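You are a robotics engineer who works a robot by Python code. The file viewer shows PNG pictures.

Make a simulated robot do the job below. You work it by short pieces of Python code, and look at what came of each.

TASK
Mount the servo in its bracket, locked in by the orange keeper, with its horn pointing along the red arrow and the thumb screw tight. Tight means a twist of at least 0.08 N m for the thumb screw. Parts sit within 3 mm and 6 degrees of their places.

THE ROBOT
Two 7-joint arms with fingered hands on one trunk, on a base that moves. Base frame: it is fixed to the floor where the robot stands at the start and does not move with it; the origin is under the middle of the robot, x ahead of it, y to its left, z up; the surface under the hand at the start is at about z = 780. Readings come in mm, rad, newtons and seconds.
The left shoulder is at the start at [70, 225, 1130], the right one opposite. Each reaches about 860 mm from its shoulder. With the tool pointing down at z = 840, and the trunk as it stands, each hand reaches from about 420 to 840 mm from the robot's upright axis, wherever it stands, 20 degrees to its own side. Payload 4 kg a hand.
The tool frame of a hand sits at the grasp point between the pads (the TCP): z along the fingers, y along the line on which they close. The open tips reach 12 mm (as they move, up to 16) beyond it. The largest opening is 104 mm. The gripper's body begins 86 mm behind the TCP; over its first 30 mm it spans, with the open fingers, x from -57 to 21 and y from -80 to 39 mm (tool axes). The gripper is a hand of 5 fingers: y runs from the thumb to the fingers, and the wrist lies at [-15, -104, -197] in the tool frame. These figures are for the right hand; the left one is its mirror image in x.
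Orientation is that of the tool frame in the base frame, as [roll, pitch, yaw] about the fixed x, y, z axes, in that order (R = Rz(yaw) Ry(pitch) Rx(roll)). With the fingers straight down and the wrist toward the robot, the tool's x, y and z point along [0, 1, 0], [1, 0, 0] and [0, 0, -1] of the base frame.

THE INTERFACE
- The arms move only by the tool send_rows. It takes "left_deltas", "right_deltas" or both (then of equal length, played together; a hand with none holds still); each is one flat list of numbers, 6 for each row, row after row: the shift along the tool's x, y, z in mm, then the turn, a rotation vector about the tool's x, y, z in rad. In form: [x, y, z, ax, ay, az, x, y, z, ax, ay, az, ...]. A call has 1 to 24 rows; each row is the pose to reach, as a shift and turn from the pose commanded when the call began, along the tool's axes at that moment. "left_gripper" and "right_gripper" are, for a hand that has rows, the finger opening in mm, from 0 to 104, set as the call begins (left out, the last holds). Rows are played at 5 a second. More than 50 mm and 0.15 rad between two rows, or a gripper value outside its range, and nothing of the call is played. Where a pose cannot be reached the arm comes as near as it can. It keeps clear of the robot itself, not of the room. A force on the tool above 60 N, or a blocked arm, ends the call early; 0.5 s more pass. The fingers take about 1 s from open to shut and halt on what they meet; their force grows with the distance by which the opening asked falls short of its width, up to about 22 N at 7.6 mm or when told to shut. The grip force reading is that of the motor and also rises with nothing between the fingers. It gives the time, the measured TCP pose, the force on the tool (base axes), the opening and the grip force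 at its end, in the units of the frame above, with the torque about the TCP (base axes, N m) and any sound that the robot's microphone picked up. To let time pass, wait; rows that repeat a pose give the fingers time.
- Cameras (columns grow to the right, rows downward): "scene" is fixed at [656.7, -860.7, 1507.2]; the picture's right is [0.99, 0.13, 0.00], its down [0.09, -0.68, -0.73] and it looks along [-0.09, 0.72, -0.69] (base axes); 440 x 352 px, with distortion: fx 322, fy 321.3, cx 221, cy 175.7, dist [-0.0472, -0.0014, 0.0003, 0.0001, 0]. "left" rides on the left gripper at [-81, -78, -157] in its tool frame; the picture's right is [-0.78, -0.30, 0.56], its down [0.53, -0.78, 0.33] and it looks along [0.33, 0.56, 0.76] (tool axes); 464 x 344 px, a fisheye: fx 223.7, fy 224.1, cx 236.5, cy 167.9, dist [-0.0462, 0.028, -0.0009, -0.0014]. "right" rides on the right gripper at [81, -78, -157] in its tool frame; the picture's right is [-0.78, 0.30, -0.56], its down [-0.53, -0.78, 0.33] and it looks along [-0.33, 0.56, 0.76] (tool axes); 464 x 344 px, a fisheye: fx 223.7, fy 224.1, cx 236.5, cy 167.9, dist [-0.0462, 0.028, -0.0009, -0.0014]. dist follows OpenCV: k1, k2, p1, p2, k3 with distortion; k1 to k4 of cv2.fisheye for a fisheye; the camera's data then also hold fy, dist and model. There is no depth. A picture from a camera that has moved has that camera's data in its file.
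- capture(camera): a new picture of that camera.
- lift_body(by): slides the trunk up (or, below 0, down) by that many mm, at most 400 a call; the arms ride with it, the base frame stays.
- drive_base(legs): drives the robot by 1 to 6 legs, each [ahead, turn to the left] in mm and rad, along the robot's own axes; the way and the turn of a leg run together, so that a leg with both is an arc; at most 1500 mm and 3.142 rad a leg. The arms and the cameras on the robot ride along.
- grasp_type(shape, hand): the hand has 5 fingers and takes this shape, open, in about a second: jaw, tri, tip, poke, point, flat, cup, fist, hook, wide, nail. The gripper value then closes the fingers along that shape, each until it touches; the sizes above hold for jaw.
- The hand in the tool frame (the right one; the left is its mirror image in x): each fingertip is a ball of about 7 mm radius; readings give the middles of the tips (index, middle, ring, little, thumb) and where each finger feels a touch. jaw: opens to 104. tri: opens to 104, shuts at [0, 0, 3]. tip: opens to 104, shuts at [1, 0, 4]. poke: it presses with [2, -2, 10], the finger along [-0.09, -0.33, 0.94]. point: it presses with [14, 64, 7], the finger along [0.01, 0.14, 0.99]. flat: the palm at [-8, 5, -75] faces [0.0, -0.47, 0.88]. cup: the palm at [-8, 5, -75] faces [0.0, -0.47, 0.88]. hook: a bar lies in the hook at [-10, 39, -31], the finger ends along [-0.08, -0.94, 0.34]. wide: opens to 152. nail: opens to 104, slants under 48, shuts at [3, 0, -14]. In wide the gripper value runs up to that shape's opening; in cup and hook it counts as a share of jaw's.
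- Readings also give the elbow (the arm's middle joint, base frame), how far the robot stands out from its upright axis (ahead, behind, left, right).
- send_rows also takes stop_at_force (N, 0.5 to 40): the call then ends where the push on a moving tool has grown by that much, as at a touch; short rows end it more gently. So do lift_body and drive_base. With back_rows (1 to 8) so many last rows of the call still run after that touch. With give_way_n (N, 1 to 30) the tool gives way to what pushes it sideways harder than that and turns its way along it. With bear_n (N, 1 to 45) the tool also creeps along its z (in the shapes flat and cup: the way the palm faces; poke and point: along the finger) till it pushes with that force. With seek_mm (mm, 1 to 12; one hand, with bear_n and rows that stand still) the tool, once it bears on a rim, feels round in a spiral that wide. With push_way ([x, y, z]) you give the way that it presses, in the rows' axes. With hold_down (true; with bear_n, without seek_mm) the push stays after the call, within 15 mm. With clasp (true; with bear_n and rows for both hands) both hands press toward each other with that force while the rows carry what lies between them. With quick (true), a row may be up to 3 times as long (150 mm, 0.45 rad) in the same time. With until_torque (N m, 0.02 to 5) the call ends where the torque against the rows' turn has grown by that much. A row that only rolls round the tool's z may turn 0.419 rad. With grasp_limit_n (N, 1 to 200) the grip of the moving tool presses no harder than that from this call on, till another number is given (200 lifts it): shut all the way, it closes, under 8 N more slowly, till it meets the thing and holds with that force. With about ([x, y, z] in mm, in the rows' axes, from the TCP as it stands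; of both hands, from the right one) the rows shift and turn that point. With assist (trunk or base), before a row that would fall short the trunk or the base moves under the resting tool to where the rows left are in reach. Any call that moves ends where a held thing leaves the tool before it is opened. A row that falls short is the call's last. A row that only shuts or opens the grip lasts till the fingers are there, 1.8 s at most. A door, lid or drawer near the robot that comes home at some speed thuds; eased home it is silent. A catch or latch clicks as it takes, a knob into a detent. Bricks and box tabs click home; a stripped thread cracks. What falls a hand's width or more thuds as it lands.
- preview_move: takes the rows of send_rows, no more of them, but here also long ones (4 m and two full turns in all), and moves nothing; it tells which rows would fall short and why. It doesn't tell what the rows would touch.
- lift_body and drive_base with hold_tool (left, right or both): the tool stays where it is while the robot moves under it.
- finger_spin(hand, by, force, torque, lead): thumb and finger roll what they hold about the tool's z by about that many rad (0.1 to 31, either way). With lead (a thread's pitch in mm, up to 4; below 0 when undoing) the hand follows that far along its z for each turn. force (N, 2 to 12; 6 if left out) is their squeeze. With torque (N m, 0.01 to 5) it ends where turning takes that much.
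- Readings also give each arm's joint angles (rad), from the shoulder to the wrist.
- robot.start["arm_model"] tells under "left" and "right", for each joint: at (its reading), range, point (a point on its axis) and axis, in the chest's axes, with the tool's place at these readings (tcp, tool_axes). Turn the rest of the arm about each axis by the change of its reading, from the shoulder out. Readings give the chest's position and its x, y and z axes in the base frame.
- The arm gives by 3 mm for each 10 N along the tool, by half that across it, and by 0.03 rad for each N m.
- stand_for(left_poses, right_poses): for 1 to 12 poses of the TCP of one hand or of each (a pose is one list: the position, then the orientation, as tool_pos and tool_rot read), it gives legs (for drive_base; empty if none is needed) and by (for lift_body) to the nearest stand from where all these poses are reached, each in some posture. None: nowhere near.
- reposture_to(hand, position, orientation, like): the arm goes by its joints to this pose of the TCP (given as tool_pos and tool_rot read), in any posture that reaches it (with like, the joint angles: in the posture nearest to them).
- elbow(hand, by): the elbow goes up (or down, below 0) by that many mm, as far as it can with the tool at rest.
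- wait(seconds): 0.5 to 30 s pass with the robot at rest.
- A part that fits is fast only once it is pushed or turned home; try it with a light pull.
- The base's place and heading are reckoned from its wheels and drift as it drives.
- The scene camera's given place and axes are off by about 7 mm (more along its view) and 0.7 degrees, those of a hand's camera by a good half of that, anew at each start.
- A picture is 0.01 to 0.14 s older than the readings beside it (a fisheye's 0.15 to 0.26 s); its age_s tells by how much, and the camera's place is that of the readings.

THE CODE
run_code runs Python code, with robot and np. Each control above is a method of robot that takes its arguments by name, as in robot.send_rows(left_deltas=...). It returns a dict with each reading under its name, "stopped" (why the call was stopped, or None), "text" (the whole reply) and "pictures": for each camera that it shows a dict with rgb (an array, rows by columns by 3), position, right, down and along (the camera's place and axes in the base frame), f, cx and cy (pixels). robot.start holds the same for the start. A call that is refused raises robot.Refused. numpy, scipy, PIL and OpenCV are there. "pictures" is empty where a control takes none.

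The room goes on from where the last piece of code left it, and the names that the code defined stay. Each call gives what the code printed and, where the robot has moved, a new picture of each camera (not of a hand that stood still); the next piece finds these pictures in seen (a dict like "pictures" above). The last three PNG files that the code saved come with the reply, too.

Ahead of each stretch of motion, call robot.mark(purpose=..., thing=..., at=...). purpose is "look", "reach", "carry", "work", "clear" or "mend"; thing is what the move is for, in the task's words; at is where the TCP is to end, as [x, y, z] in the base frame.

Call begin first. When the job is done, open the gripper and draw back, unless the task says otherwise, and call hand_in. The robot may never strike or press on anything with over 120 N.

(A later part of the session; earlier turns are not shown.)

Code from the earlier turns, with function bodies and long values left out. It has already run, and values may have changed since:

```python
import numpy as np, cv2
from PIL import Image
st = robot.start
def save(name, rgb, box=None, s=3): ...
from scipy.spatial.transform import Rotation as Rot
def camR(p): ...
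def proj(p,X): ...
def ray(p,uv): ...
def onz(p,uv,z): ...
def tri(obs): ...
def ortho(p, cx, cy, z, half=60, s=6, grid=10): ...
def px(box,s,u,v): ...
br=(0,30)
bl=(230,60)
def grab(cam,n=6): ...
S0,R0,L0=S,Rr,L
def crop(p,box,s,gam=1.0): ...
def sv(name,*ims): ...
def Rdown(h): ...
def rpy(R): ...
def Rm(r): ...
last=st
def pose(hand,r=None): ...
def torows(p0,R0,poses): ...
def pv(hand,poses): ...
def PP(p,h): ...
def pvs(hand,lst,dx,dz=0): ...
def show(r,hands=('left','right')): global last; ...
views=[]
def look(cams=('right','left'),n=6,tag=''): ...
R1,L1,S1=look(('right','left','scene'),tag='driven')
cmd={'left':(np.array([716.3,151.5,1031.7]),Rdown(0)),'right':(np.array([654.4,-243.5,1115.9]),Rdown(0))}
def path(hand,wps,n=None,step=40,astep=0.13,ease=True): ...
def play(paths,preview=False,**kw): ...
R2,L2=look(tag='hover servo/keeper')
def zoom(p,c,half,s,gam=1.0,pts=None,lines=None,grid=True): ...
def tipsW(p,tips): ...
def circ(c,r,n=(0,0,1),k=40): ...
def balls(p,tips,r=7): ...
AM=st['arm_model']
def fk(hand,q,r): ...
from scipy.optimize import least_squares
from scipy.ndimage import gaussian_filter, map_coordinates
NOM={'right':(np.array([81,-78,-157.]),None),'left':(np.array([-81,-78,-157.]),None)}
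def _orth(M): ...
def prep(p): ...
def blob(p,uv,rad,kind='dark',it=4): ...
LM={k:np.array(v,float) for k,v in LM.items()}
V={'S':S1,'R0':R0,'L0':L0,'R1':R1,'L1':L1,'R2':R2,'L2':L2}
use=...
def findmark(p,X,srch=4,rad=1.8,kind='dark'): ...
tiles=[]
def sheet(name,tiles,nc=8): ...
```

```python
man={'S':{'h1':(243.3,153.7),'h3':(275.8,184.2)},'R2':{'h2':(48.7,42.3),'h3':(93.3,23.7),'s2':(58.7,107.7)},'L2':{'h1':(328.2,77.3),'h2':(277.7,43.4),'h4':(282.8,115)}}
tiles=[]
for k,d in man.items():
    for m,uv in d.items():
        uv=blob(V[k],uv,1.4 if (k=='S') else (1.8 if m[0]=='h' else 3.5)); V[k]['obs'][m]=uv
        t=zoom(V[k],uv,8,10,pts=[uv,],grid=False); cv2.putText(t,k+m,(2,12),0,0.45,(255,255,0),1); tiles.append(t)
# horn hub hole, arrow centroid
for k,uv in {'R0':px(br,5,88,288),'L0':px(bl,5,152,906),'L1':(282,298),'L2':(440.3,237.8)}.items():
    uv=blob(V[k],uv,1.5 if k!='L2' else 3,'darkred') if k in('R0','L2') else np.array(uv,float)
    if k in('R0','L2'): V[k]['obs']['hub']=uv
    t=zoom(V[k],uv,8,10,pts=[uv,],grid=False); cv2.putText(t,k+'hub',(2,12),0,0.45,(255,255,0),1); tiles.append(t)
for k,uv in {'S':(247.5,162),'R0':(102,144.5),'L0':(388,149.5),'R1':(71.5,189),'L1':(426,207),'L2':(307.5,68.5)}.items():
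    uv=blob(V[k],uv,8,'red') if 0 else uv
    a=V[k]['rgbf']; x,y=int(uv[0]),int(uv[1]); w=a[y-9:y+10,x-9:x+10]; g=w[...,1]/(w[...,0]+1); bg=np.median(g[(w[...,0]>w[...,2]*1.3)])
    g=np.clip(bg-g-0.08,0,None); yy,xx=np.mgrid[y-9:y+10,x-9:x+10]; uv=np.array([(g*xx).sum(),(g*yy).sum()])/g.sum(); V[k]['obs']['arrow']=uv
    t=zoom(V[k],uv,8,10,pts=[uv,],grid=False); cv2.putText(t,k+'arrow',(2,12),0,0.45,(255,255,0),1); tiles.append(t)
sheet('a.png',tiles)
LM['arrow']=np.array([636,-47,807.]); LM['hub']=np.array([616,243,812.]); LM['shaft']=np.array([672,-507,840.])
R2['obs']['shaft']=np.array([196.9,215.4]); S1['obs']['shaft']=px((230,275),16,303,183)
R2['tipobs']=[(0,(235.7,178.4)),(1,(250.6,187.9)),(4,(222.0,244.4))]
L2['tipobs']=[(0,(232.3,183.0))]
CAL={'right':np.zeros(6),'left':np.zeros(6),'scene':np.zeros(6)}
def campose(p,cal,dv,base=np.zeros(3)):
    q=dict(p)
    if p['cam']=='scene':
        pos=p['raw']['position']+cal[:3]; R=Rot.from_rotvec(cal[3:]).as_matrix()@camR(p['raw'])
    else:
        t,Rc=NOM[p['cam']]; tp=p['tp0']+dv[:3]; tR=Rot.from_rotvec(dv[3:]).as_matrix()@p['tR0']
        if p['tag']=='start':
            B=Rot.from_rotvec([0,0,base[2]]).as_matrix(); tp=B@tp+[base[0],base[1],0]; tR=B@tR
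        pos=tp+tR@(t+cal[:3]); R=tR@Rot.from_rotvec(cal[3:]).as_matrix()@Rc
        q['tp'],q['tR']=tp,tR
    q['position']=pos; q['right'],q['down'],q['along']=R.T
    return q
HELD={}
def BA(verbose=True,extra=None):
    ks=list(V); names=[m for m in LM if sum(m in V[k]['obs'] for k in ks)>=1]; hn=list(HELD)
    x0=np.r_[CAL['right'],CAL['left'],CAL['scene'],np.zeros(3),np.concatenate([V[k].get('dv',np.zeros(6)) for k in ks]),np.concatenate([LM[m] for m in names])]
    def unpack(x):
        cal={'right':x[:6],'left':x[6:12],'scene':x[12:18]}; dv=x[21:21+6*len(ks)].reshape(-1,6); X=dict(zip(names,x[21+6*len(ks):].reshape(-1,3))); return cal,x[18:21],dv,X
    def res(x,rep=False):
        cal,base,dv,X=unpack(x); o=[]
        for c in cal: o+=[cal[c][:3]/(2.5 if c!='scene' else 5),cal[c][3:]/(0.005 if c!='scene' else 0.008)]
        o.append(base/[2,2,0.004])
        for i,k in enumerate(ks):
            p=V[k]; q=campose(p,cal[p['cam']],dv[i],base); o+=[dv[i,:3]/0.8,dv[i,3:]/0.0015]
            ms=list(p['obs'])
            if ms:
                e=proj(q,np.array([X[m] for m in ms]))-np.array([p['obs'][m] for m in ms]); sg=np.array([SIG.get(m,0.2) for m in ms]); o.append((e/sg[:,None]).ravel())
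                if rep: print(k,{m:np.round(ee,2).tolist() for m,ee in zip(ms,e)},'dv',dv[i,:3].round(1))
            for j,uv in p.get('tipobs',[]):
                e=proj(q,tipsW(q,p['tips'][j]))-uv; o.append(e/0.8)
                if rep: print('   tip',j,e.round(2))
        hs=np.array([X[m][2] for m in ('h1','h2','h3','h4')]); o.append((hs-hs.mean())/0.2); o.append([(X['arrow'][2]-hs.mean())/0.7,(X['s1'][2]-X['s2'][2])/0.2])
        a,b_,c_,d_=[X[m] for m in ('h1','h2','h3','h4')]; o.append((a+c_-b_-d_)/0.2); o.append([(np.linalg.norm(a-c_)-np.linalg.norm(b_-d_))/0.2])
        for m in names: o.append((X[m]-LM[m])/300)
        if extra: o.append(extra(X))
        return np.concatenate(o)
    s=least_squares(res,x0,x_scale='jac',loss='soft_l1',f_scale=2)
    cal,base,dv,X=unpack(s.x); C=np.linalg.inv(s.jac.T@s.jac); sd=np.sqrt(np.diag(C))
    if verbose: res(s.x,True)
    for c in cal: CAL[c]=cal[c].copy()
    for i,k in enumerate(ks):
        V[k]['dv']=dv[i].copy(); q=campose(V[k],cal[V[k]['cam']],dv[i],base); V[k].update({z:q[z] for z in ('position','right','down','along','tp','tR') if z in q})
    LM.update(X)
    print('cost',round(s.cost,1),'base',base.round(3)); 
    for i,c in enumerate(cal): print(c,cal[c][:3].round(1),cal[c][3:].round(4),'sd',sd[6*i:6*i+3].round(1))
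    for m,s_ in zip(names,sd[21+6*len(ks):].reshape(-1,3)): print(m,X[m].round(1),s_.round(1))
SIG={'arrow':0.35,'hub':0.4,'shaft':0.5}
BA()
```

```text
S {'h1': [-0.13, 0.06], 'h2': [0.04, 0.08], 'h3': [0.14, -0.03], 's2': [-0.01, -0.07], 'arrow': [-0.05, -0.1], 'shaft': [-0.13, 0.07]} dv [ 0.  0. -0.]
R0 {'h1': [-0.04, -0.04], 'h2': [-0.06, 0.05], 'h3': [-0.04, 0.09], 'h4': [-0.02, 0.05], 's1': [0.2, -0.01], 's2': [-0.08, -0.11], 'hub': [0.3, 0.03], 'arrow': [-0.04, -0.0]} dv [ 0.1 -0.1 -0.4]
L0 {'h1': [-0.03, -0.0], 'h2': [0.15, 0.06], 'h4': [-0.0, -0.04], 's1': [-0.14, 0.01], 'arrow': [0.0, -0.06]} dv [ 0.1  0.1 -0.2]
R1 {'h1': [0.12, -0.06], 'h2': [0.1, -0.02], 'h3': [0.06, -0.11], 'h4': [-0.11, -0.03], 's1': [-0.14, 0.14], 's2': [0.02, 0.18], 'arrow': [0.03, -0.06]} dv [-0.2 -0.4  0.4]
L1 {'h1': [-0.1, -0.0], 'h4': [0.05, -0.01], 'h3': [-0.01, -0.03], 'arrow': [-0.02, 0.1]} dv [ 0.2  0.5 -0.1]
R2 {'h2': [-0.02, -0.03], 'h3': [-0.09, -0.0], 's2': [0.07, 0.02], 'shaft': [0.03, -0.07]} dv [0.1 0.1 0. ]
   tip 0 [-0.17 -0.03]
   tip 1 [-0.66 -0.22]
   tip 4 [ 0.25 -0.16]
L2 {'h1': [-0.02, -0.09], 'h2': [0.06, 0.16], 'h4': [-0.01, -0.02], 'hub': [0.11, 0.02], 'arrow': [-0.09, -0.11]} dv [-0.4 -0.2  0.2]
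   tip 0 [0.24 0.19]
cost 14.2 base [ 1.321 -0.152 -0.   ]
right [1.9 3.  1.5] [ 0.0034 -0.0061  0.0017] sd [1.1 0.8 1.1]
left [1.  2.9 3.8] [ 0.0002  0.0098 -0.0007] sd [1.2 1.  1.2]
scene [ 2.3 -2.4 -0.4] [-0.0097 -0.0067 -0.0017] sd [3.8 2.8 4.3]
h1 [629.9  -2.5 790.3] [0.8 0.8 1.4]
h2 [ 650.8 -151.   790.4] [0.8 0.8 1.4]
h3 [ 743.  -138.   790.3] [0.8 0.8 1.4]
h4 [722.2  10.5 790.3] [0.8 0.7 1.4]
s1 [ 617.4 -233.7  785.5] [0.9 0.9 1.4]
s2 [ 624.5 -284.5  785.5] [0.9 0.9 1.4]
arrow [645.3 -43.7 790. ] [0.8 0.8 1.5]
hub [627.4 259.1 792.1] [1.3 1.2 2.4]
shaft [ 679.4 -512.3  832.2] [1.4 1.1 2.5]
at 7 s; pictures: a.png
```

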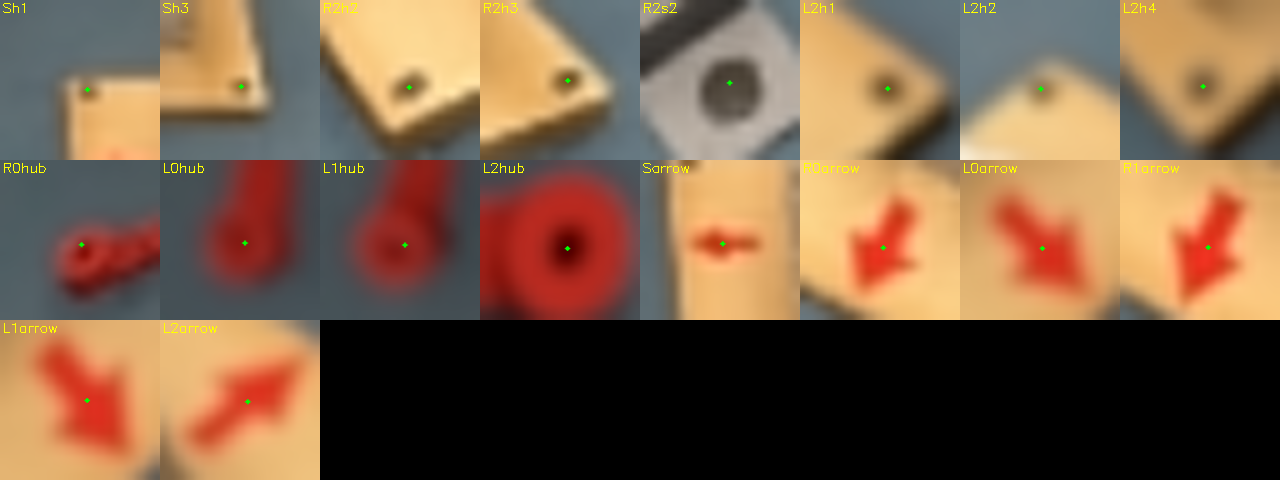

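```python
R2['obs']['s2']=blob(R2,R2['obs']['s2']+[0,0.7],4.6); R0['obs']['hub']=R0['obs']['hub']+[0.3,0.8]
BA(False)
def frame(o,h):
    h=np.radians(h); R=np.array([[np.cos(h),-np.sin(h),0],[np.sin(h),np.cos(h),0],[0,0,1]]); return np.asarray(o,float),R
def W(F,X): return F[0]+np.asarray(X,float)@F[1].T
def Loc(F,X): return (np.asarray(X,float)-F[0])@F[1]
def boardF():
    a,b_,c_,d_=[LM[m] for m in ('h1','h2','h3','h4')]; u=(a-b_+d_-c_); return frame((a+b_+c_+d_)/4,np.degrees(np.arctan2(u[1],u[0]))-90)
BF=boardF(); print(BF[0],np.degrees(np.arctan2(BF[1][1,0],BF[1][0,0])),Loc(BF,LM['arrow']))
def boxl(F,x0,x1,y0,y1,z0,z1,top_only=False):
    r=lambda z:[[x0,y0,z],[x1,y0,z],[x1,y1,z],[x0,y1,z],[x0,y0,z]]
    o=[W(F,r(z1))]
    if not top_only: o+=[W(F,r(z0))]+[W(F,[[x,y,z0],[x,y,z1]]) for x in (x0,x1) for y in (y0,y1)]
    return o
def dens(l,k=6): 
    l=np.asarray(l); return np.vstack([l[i]+(l[i+1]-l[i])*np.linspace(0,1,k)[:,None] for i in range(len(l)-1)])
def PL(p,ls,col=(0,255,0)): return [(proj(p,dens(l)),col) for l in ls]
def orthoF(p,F,z,xr,yr,s=8,gam=1,grid=5,gain=1):
    # up = +x of frame, left = +y
    xs=np.arange(xr[1],xr[0],-1/s)-0.5/s; ys=np.arange(yr[1],yr[0],-1/s)-0.5/s
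    X,Y=np.meshgrid(xs,ys,indexing='ij'); uv=proj(p,W(F,np.stack([X,Y,np.full_like(X,z)],-1))).astype(np.float32)
    a=cv2.remap(p['rgbf'].astype(np.float32),uv[...,0],uv[...,1],cv2.INTER_CUBIC)
    im=np.ascontiguousarray((255*np.clip(gain*a/255,0,1)**gam).astype(np.uint8))
    gx=np.arange(np.ceil(xr[0]/grid)*grid,xr[1],grid); gy=np.arange(np.ceil(yr[0]/grid)*grid,yr[1],grid)
    for g in gx:
        r=int((xr[1]-g)*s); cv2.putText(im,'%d'%g,(1,r+4),0,0.35,(255,255,0),1)
        for h in gy: cv2.circle(im,(int((yr[1]-h)*s),r),1,(0,255,0) if (g and h) else (255,0,255),-1)
    for h in gy:
        if h%(2*grid)==0 or s*grid>35: cv2.putText(im,'%d'%h,(int((yr[1]-h)*s)-8,12),0,0.35,(255,255,0),1)
    return im
ims=[orthoF(p,BF,34,(-25,45),(-70,70),6,g) for p,g in ((R1,2.5),(L2,2),(L0,2),(L1,2),(R0,2.5),(S1,2.5))]
sheet('a.png',ims,2)
SF=frame([LM['shaft'][0],LM['shaft'][1],782],25)
sv('b.png',orthoF(R2,SF,41,(-25,25),(-50,30),10,0.6,gain=1.5),orthoF(S1,SF,41,(-25,25),(-50,30),10,0.6,gain=1.5))
```

```text
cost 13.8 base [ 1.253 -0.169 -0.   ]
right [2.1 3.  1.3] [ 0.0038 -0.0063  0.002 ] sd [1.1 0.8 1.1]
left [1.2 2.9 4. ] [-0.0001  0.0096 -0.0002] sd [1.2 1.  1.2]
scene [ 2.2 -3.4 -0.4] [-0.0092 -0.0071 -0.0013] sd [3.8 2.9 4.3]
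h1 [629.9  -2.4 790.2] [0.8 0.8 1.4]
h2 [ 650.7 -151.   790.3] [0.8 0.8 1.4]
h3 [ 743.  -138.   790.2] [0.8 0.8 1.4]
h4 [722.2  10.5 790.2] [0.8 0.7 1.4]
s1 [ 617.4 -233.8  785. ] [0.9 0.9 1.4]
s2 [ 624.4 -284.7  785. ] [0.9 0.9 1.4]
arrow [645.3 -43.7 789.8] [0.8 0.8 1.5]
hub [627.  259.3 789.4] [1.3 1.2 2.4]
shaft [ 679.7 -512.4  831.4] [1.4 1.1 2.5]
[686.44576185 -70.21783836 790.20811151] 7.992470558197069 [-37.07194354  32.01884302  -0.38151573]
at 7 s; pictures: a.png, b.png
```

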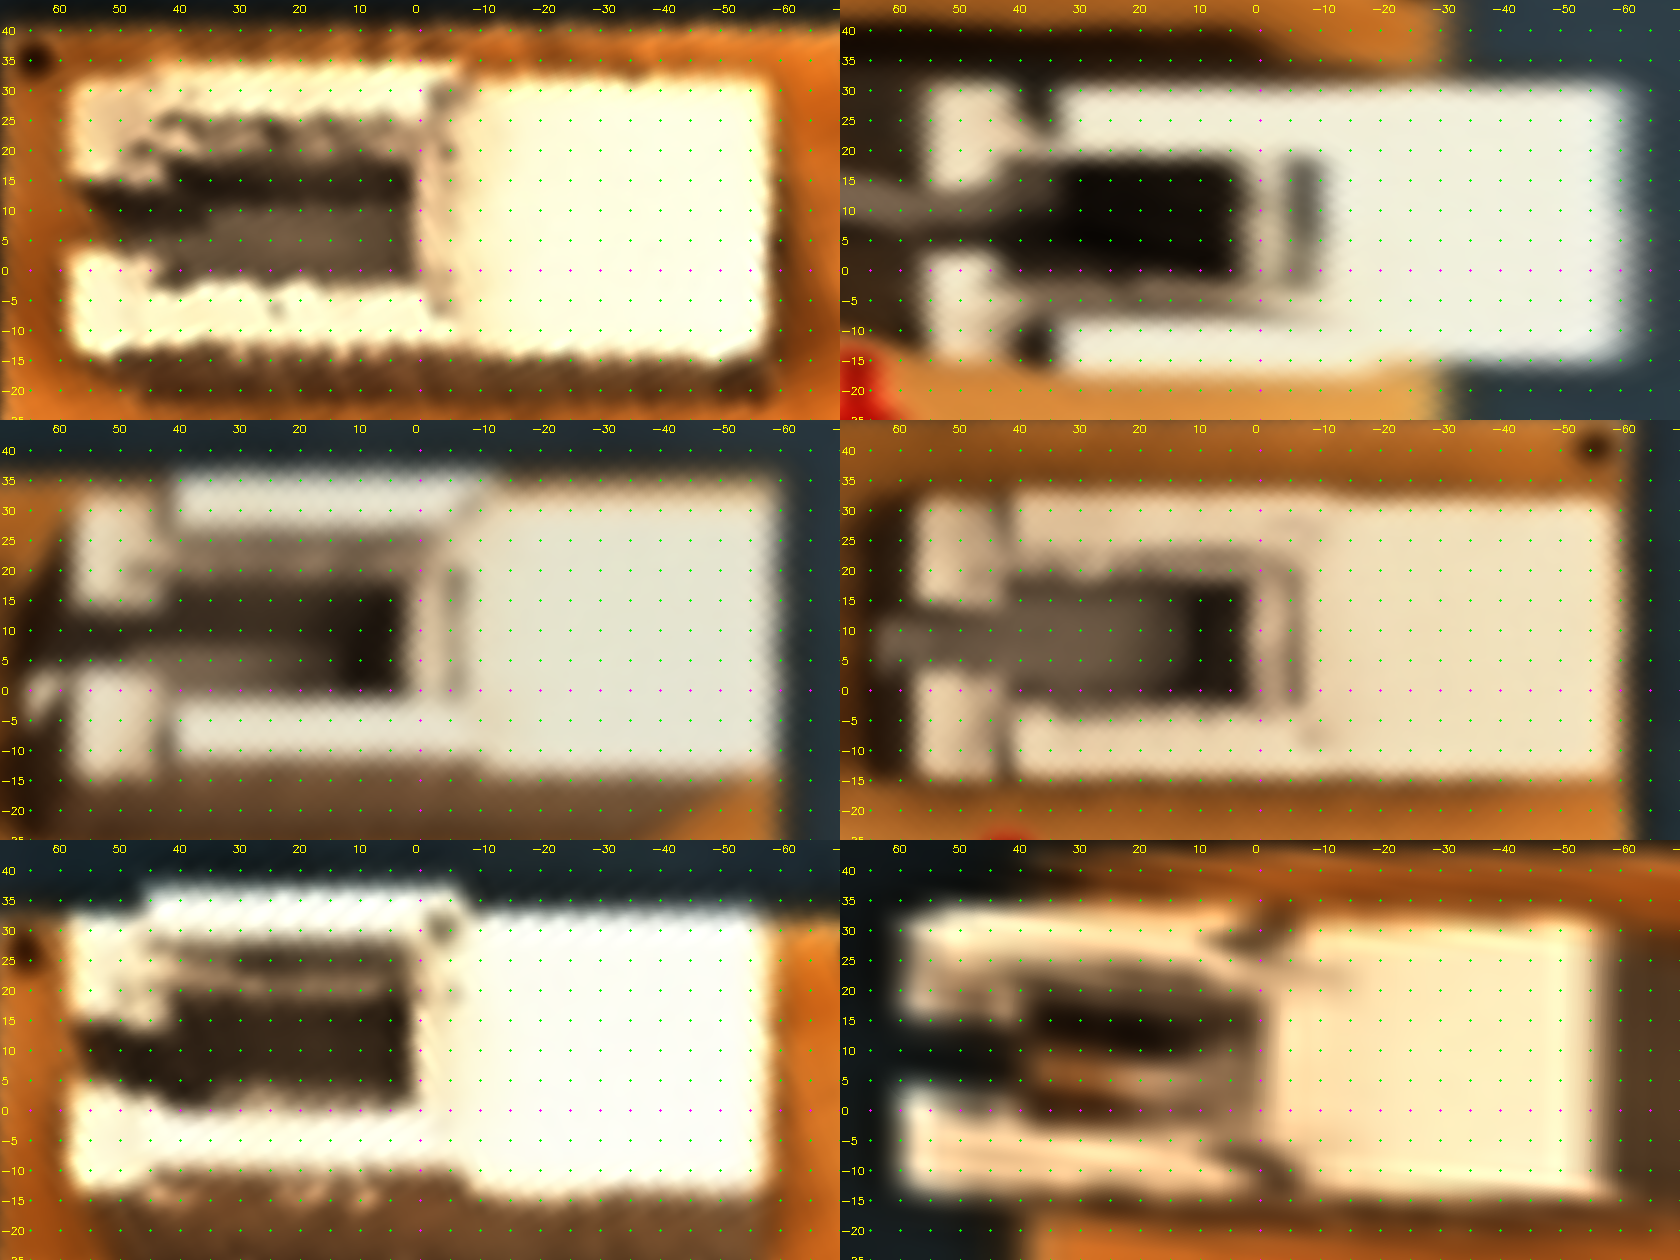

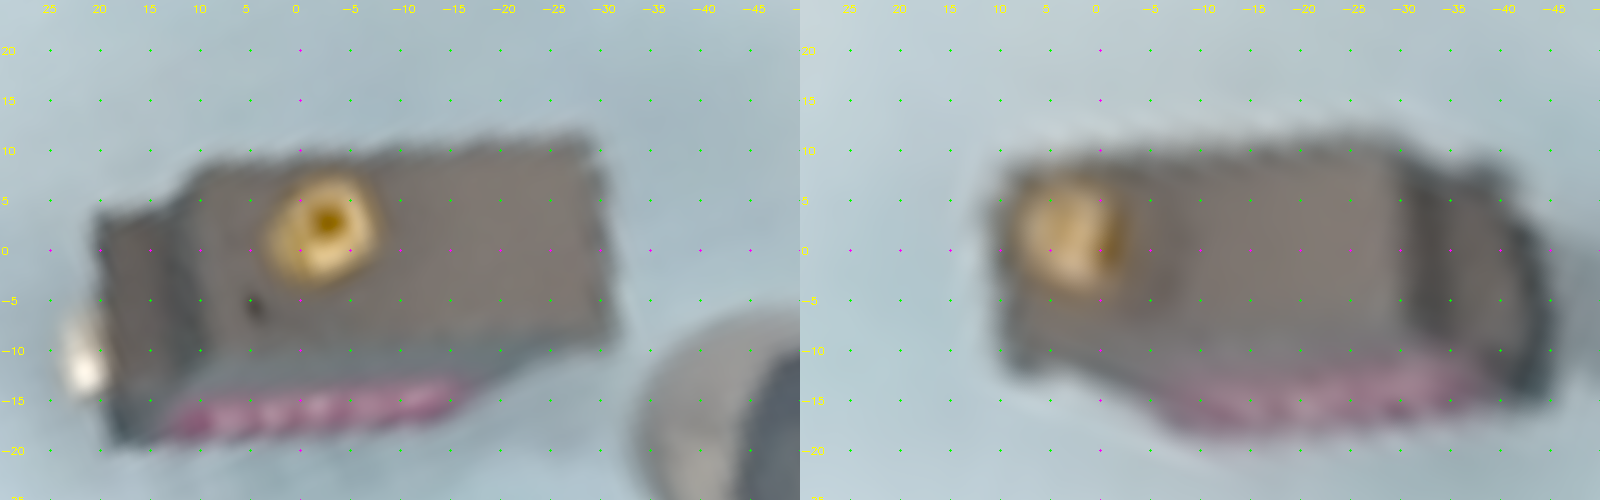

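```python
c=W(SF,[0.45,-10.25,41]); SV=frame([c[0],c[1],782],29.4); print(SV[0])
def servo_lines(F):
    return boxl(F,-10,10,-20.2,20.2,0,41)+boxl(F,-10,10,-27.2,27.2,28.5,31,True)+[W(F,circ([0,10.2,49.4],4))]
sv('a.png',zoom(R2,(196,220),30,16,0.55,lines=PL(R2,servo_lines(SV))),zoom(S1,(250,296),20,24,0.55,lines=PL(S1,servo_lines(SV))))
```

```text
[ 684.43441259 -521.48351685  782.        ]
at 7 s; pictures: a.png
```

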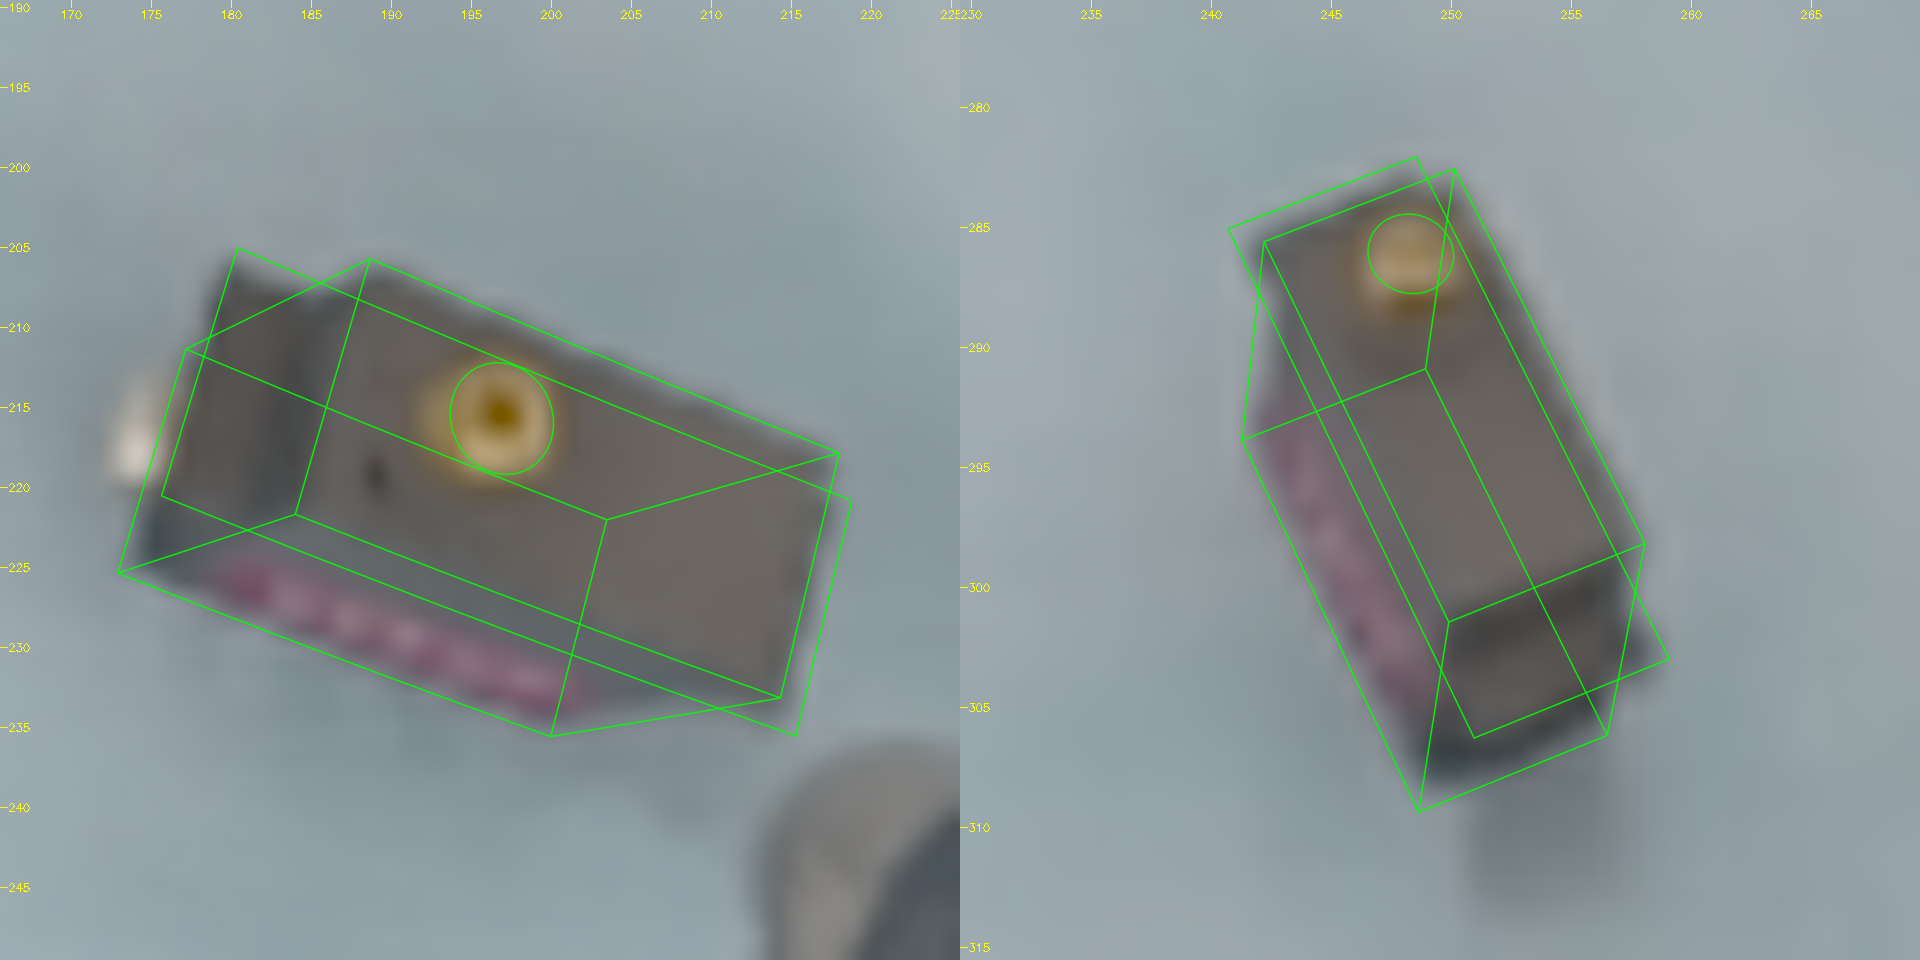

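```python
print(R2['tp'],L2['tp'],cmd['right'][0],cmd['left'][0])
cmd['right']=(R2['tp'].copy(),cmd['right'][1]); cmd['left']=(L2['tp'].copy(),cmd['left'][1])
robot.mark(purpose='reach',thing='servo',at=[684.4,-521.5,822])
r=play({'right':path('right',[((684.4,-521.5,850),29.4),((684.4,-521.5,822),29.4)],n=6)},right_gripper=36)
def snap(name,cam,n=6):
    p,=look((cam,),n,tag=name); prep(p)
    if cam!='scene': p['tips']=np.array(last[cam+'_fingertips'])
    q=campose(p,CAL[cam],np.zeros(6)); p.update({z:q[z] for z in ('position','right','down','along','tp','tR') if z in q})
    V[name]=p; return p
R3=snap('R3','right'); print(R3['tp'],R3['tips'])
sv('a.png',zoom(R3,(228,218),45,11,0.55,lines=PL(R3,servo_lines(SV))+[(b_,(255,0,0)) for b_ in balls(R3,R3['tips'][[0,1,4]])]),zoom(R3,(228,218),45,11,0.55))
```

```text
[ 677.47552652 -520.13868703  903.6083187 ] [784.12676778 153.70304117 890.35816492] [ 681. -520.  905.] [787. 155. 890.]
t 8.8 stopped: None
right [685.4, -520.5, 822.7] head 29.4 z [-0.001 -0.002 -1.   ] F [-0.6, 0.6, 0.5] T [0.03, -0.01, 0.04] w 36.5 gf 0.1
   meas-cmd [1.  1.  0.7] [-0.0017  0.0009  0.0001]
[ 685.72739675 -520.77251608  823.37674292] [[  9.   25.5   3.8]
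 [ -8.3  25.3   3.1]
 [-25.1  -7.  -56.1]
 [-35.6  -7.  -61.7]
 [  1.2 -26.2   2.9]]
at 9 s; pictures: scene, right, a.png
```

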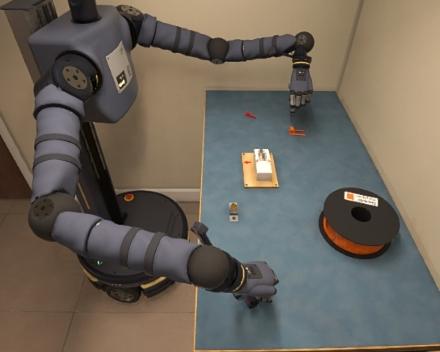

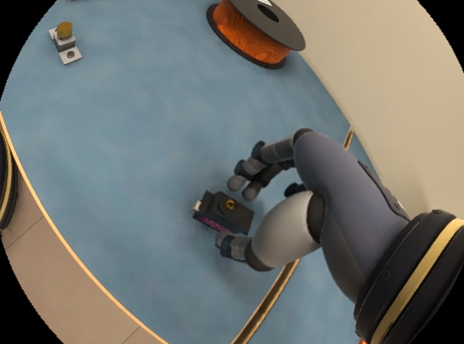

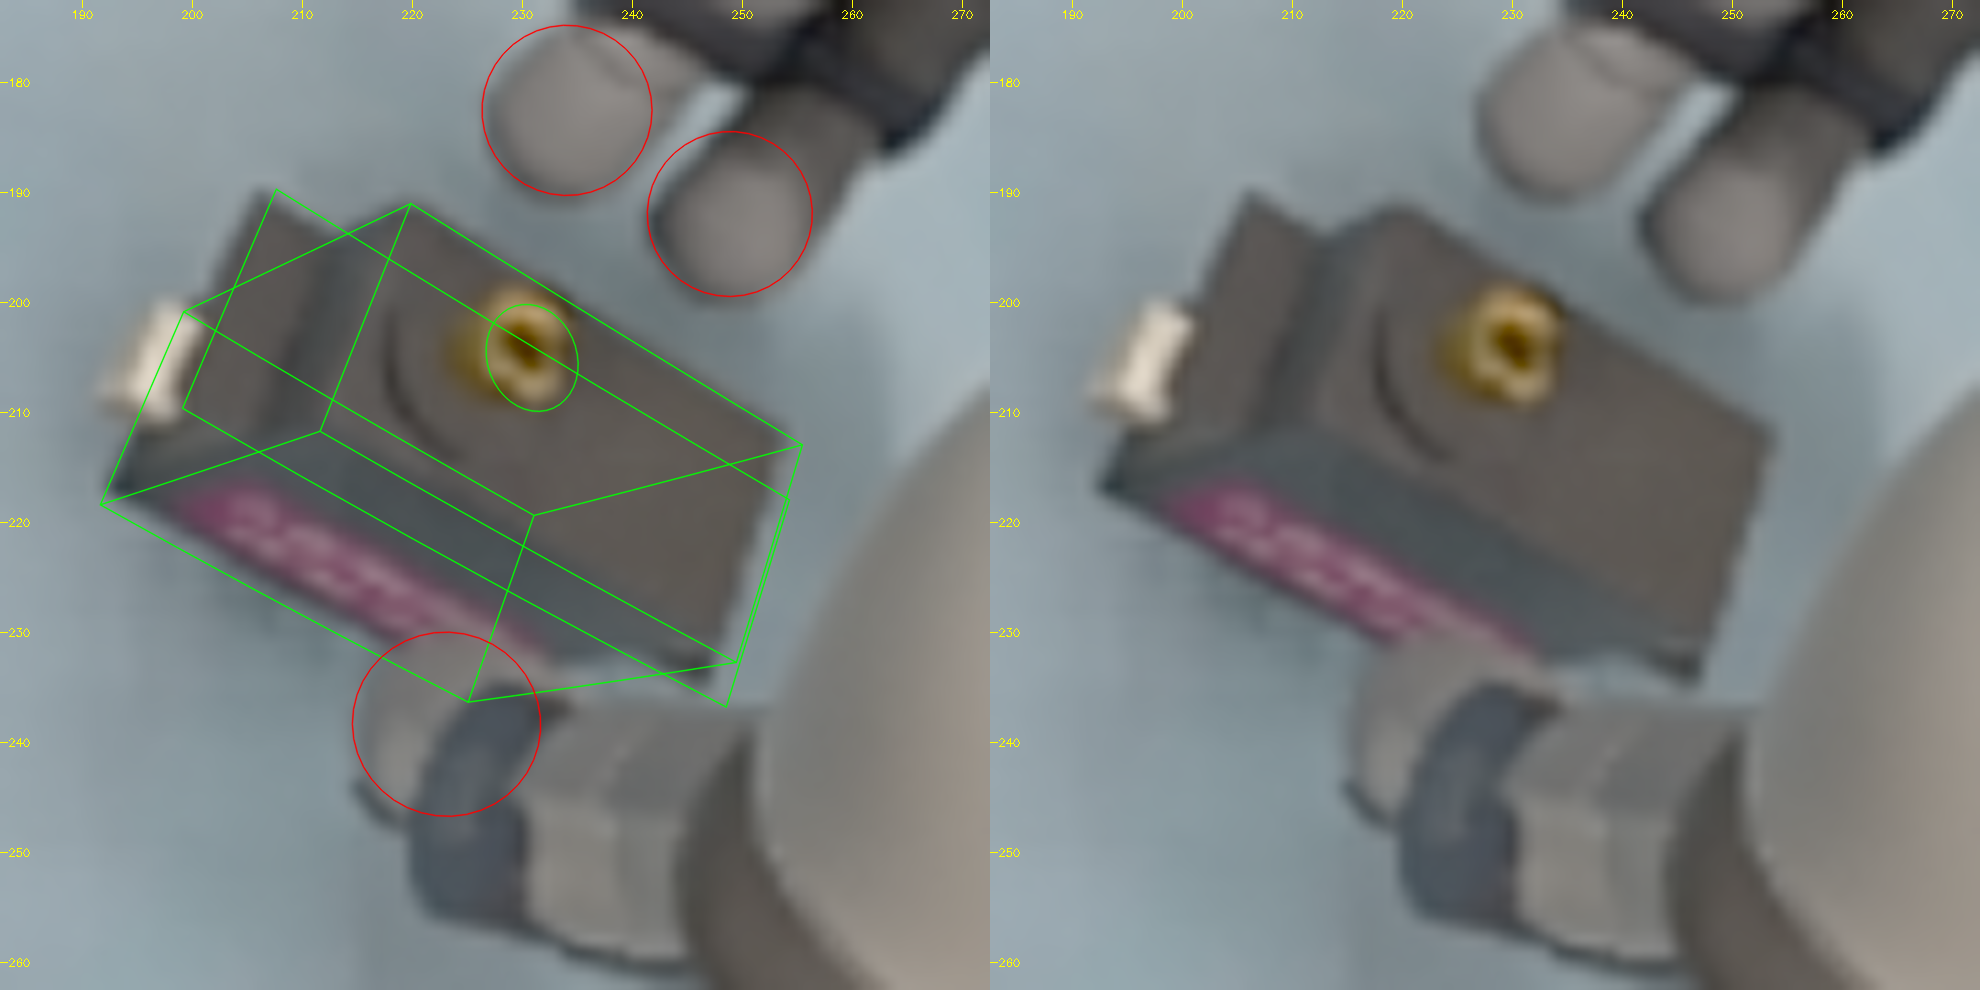

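```python
R3['obs'].update({'shaft':np.array([230.1,203.9]),'s2':blob(R3,(70.5,54.5),4.8),'c1':np.array([254.0,211.7]),'c2':np.array([206.1,189.4]),'c3':np.array([191.6,217.2]),'c4':np.array([219.3,190.5])})
R2['obs'].update({'c1':np.array([217.7,217.9]),'c2':np.array([179.8,205.6]),'c3':np.array([173.7,225.0]),'c4':np.array([188.9,205.9])})
R3['tipobs']=[(0,(234.2,183.3)),(1,(249.2,192.8)),(4,(223.1,238.2))]
for m,X in zip(('c1','c2','c3','c4'),([10,-20,41],[9,27,31],[-10,20,0],[10,20,41])): LM[m]=W(SV,X); SIG[m]=0.4
SIG['shaft']=0.3
BA()
for m in ('c1','c2','c3','c4','shaft'): print(m,Loc(SV,LM[m]).round(1),'tool',((LM[m]-R3['tp'])@R3['tR']).round(1))
print(R3['tp'])
sv('a.png',orthoF(R3,SV,41,(-25,25),(-35,40),12,0.6,gain=1.5),orthoF(R3,SV,49.4,(-12,12),(-2,22),25,0.8,gain=1.3))
```

```text
S {'h1': [-0.11, 0.11], 'h2': [0.05, 0.04], 'h3': [0.09, -0.05], 's2': [0.0, -0.11], 'arrow': [-0.03, -0.08], 'shaft': [-0.04, 0.12]} dv [-0. -0.  0.]
R0 {'h1': [-0.01, -0.06], 'h2': [-0.06, 0.04], 'h3': [-0.04, 0.1], 'h4': [0.0, 0.04], 's1': [0.2, -0.01], 's2': [-0.07, -0.08], 'hub': [0.09, 0.01], 'arrow': [-0.02, -0.02]} dv [ 0.1 -0.1 -0.2]
L0 {'h1': [-0.03, -0.0], 'h2': [0.15, 0.05], 'h4': [-0.01, -0.03], 's1': [-0.14, 0.01], 'arrow': [0.0, -0.06]} dv [ 0.1  0.1 -0.1]
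R1 {'h1': [0.12, -0.08], 'h2': [0.09, -0.03], 'h3': [0.05, -0.1], 'h4': [-0.11, -0.03], 's1': [-0.14, 0.13], 's2': [0.04, 0.2], 'arrow': [0.03, -0.07]} dv [-0.1 -0.3  0.5]
L1 {'h1': [-0.09, 0.01], 'h4': [0.04, 0.0], 'h3': [-0.01, -0.04], 'arrow': [-0.01, 0.1]} dv [ 0.1  0.5 -0.1]
R2 {'h2': [-0.03, 0.01], 'h3': [-0.06, 0.0], 's2': [0.13, -0.09], 'shaft': [-0.04, 0.18], 'c1': [-0.14, -0.2], 'c2': [0.01, 0.01], 'c3': [-0.1, -0.08], 'c4': [0.02, 0.02]} dv [ 0.2  0.8 -0.2]
   tip 0 [-0.07  0.28]
   tip 1 [-0.6   0.07]
   tip 4 [0.39 0.02]
L2 {'h1': [0.01, -0.11], 'h2': [0.05, 0.17], 'h4': [-0.01, -0.02], 'hub': [0.04, 0.01], 'arrow': [-0.07, -0.11]} dv [-0.4 -0.3  0.2]
   tip 0 [0.33 0.24]
R3 {'shaft': [0.04, -0.16], 's2': [-0.05, 0.07], 'c1': [0.09, 0.16], 'c2': [-0.01, -0.01], 'c3': [0.07, 0.07], 'c4': [-0.02, -0.02]} dv [-0.  -0.5 -0.1]
   tip 0 [-0.05 -0.5 ]
   tip 1 [-0.28 -0.6 ]
   tip 4 [0.12 0.33]
cost 16.7 base [ 1.364 -0.143 -0.   ]
right [2.4 3.  1.2] [ 0.0036 -0.0068  0.0017] sd [1.  0.7 1. ]
left [1.2 2.8 3.8] [-0.0003  0.0094 -0.0004] sd [1.2 1.  1.2]
scene [ 2.5 -3.6 -0. ] [-0.0087 -0.0068 -0.0014] sd [3.7 2.6 4.3]
h1 [629.9  -2.4 791. ] [0.8 0.7 1.2]
h2 [ 650.8 -150.7  791. ] [0.8 0.8 1.2]
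h3 [ 742.9 -137.8  791. ] [0.8 0.7 1.2]
h4 [722.1  10.6 790.9] [0.8 0.7 1.2]
s1 [ 617.4 -233.5  786. ] [0.8 0.8 1.2]
s2 [ 624.5 -284.4  786. ] [0.8 0.8 1.2]
arrow [645.3 -43.5 790.6] [0.8 0.8 1.3]
hub [626.9 259.1 790. ] [1.2 1.2 2.3]
shaft [ 679.8 -511.8  830.8] [1.2 0.8 1.8]
c1 [ 703.7 -533.3  821.3] [2.5 1.3 3.7]
c2 [ 679.4 -492.3  811.5] [2.3 0.8 4.2]
c3 [ 668.8 -508.9  776.6] [3.  1.2 7.1]
c4 [ 684.4 -498.8  820.8] [2.3 0.9 3.8]
c1 [ 11.  -19.8  39.3] tool [-19.3   9.8   2. ]
c2 [10.  27.9 29.5] tool [28.4  8.9 11.6]
c3 [-7.5 18.6 -5.4] tool [19.3 -8.5 46.6]
c4 [11.1 19.8 38.8] tool [20.2  9.9  2.3]
shaft [ 0.7 10.7 48.8] tool [11.2 -0.5 -7.5]
[ 685.68662392 -521.29321255  823.28785256]
at 9 s; pictures: a.png
```

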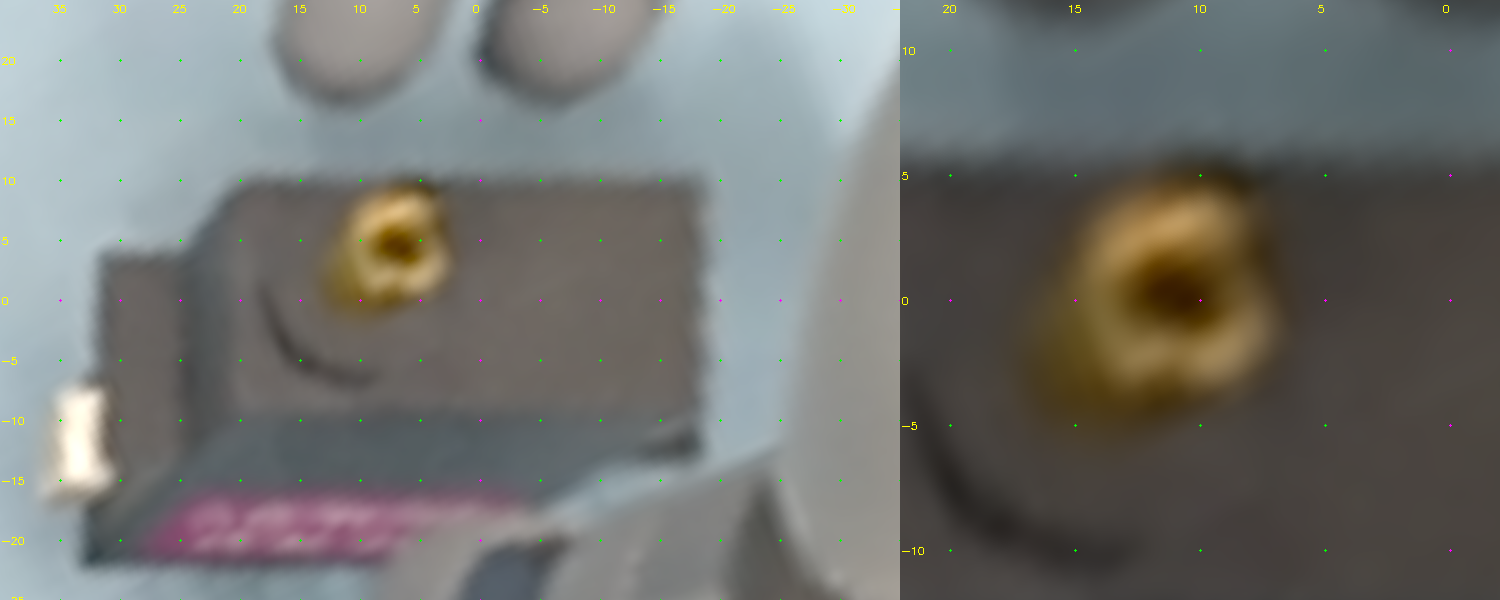

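```python
p,R=cmd['right']
robot.mark(purpose='reach',thing='servo',at=[685,-521,818])
r=play({'right':[(p+[-0.3,0,-4.3],R)]},right_gripper=30)
r=play({'right':[cmd['right']]*2},right_gripper=0,grasp_limit_n=16)
print(r['text'])
R4=snap('R4','right')
sv('a.png',zoom(R4,(228,218),45,11,0.55,lines=[(b_,(255,0,0)) for b_ in balls(R4,R4['tips'][[0,1,4]])]),zoom(R4,(228,218),45,11,0.55))
```

```text
t 9.4 stopped: None
right [686.8, -520.0, 818.0] head 29.4 z [-0.001 -0.002 -1.   ] F [0.4, 0.5, -1.0] T [-0.02, -0.02, 0.02] w 30.5 gf 0.0
   meas-cmd [2.7 1.5 0.3] [-0.0017  0.0009  0.0001]
t 11.1 stopped: None
right [686.8, -520.3, 817.7] head 29.4 z [-0.001 -0.002 -1.   ] F [-0.5, 0.1, -0.7] T [0.0, 0.0, 0.0] w 13.5 gf 16.0
   meas-cmd [2.7 1.2 0. ] [-0.0017  0.0009  0.0001]
time_s: 11.1
left_tool_pos: [784.6, 155.5, 890.3]
left_tool_rot: [-3.141, 0.006, 0.037]
left_contact_force: [-0.2, 0.9, -0.8]
left_mean force: [0.14, 0.01, -0.23]
left_torque: [-0.02, 0.01, -0.03]
left_gripper_width: 44.3
left_gripper_force: 0.1
left_shape: tip
left_fingertips: [[-0.2, 28.4, 4.0], [9.3, -3.5, -46.4], [25.0, -7.7, -55.3], [37.4, -8.4, -61.9], [0.1, -30.0, 2.8]]
left_joint angles: [1.171, 0.283, -0.567, 0.817, 1.285, -1.656, -1.225]
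left_elbow: [498.5, 306.4, 1020.4]
right_tool_pos: [686.8, -520.3, 817.7]
right_tool_rot: [-3.14, 0.001, 2.084]
right_contact_force: [-0.5, 0.1, -0.7]
right_mean force: [-0.19, -0.03, 0.09]
right_torque: [0.0, 0.0, 0.0]
right_gripper_width: 13.5
right_gripper_force: 16.0
right_shape: tri
right_fingertips: [[8.0, 13.9, 4.6], [-8.4, 14.4, 4.3], [-24.1, -7.2, -62.1], [-36.9, -7.6, -67.5], [-0.2, -15.4, 2.9]]
right_touch: [[8.1, 9.2, 3.9], [-7.9, 9.3, 4.5], -, -, [0.3, -10.0, 2.5]]
right_joint angles: [0.672, 1.152, -0.59, 1.183, 1.653, -1.063, -0.766]
right_elbow: [298.6, -525.0, 1025.3]
right joints allow a turn about the tool's z of: [3.142, -0.873]
trunk travel left (down, up): [-625.0, 315.0]
robot x, y, heading: [128.3, 2.2, 0.001]
stands out: [722.0, 270.0, 379.0, 639.0]
chest position: [125.5, -0.8, 1129.4]
chest axes: [[1.0, -0.0008, -0.0002], [0.0008, 1.0, 0.0002], [0.0002, -0.0002, 1.0]]
at 11 s; pictures: scene, right, a.png
```

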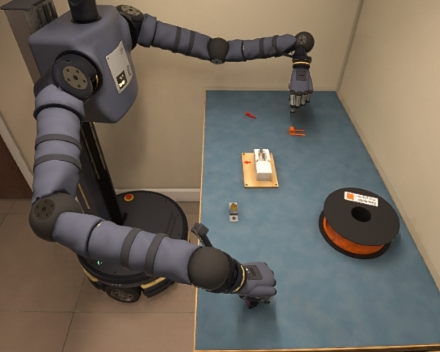

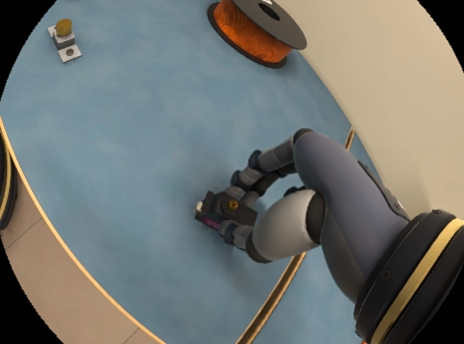

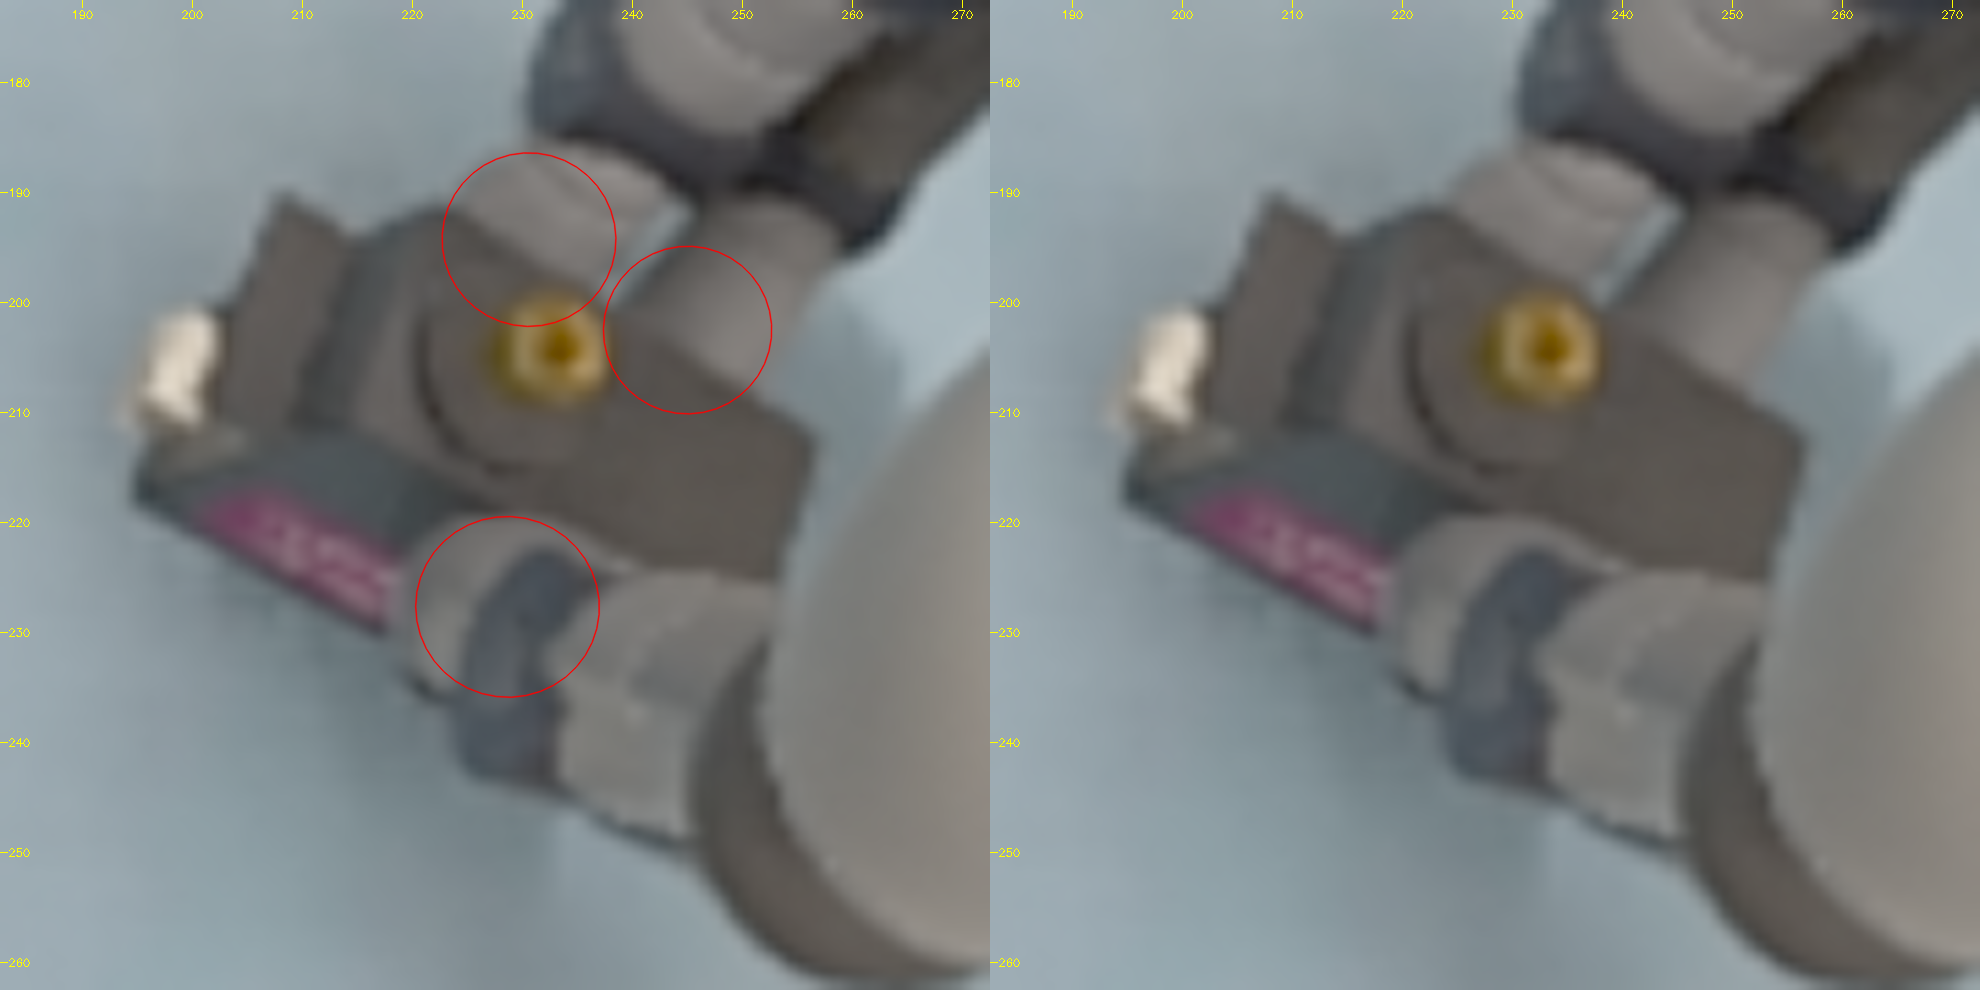

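```python
BF=boardF(); pc=W(BF,[8.5,22,34]); print(pc)
cmd['right']=((R4['tp']+cmd['right'][0]+[1,0.4,0.7])/2,cmd['right'][1])
p=cmd['right'][0]
tgt=np.array([pc[0]+0.4,pc[1]-0.7,872])
ps=path('right',[((p[0],p[1]+4,p[2]+35),28),((p[0]+2,p[1]+70,890),24),((tgt[0],tgt[1]-90,890),10),(tgt+[0,0,8],8),(tgt,8)],n=18)
print(play({'right':ps},preview=True))
robot.mark(purpose='carry',thing='servo',at=[float(x) for x in tgt])
r=play({'right':ps})
print(r['right_fingertips'],r['right_touch'])
R5=snap('R5','right'); L5=snap('L5','left'); S5=grab('scene',4)
sv('a.png',zoom(R5,(215,225),70,7,0.9),zoom(L5,(280,60),45,11,1))
```

```text
[691.77696869 -47.09469742 824.97204454]
every row is in reach
right fingertips at the last pose, as now bent (base frame): [[707.0, -39.0, 869.0], [709.0, -55.0, 869.0], [690.0, -73.0, 936.0], [691.0, -85.0, 941.0], [678.0, -51.0, 870.0]]
t 15.2 stopped: None
right [693.5, -48.8, 872.7] head 7.9 z [-0.    -0.003 -1.   ] F [-0.6, 0.3, -1.1] T [-0.02, -0.03, 0.05] w 13.4 gf 16.2
   meas-cmd [ 1.3 -1.   0.7] [-0.0031  0.0002 -0.0024]
[[8.0, 13.9, 4.6], [-8.4, 14.4, 4.3], [-25.3, -5.6, -64.8], [-37.5, -6.3, -68.9], [-0.2, -15.4, 2.9]] [[8.0, 8.4, 3.9], [-7.9, 9.2, 4.4], None, None, [0.4, -11.0, 3.4]]
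at 15 s; pictures: scene, right, a.png
```

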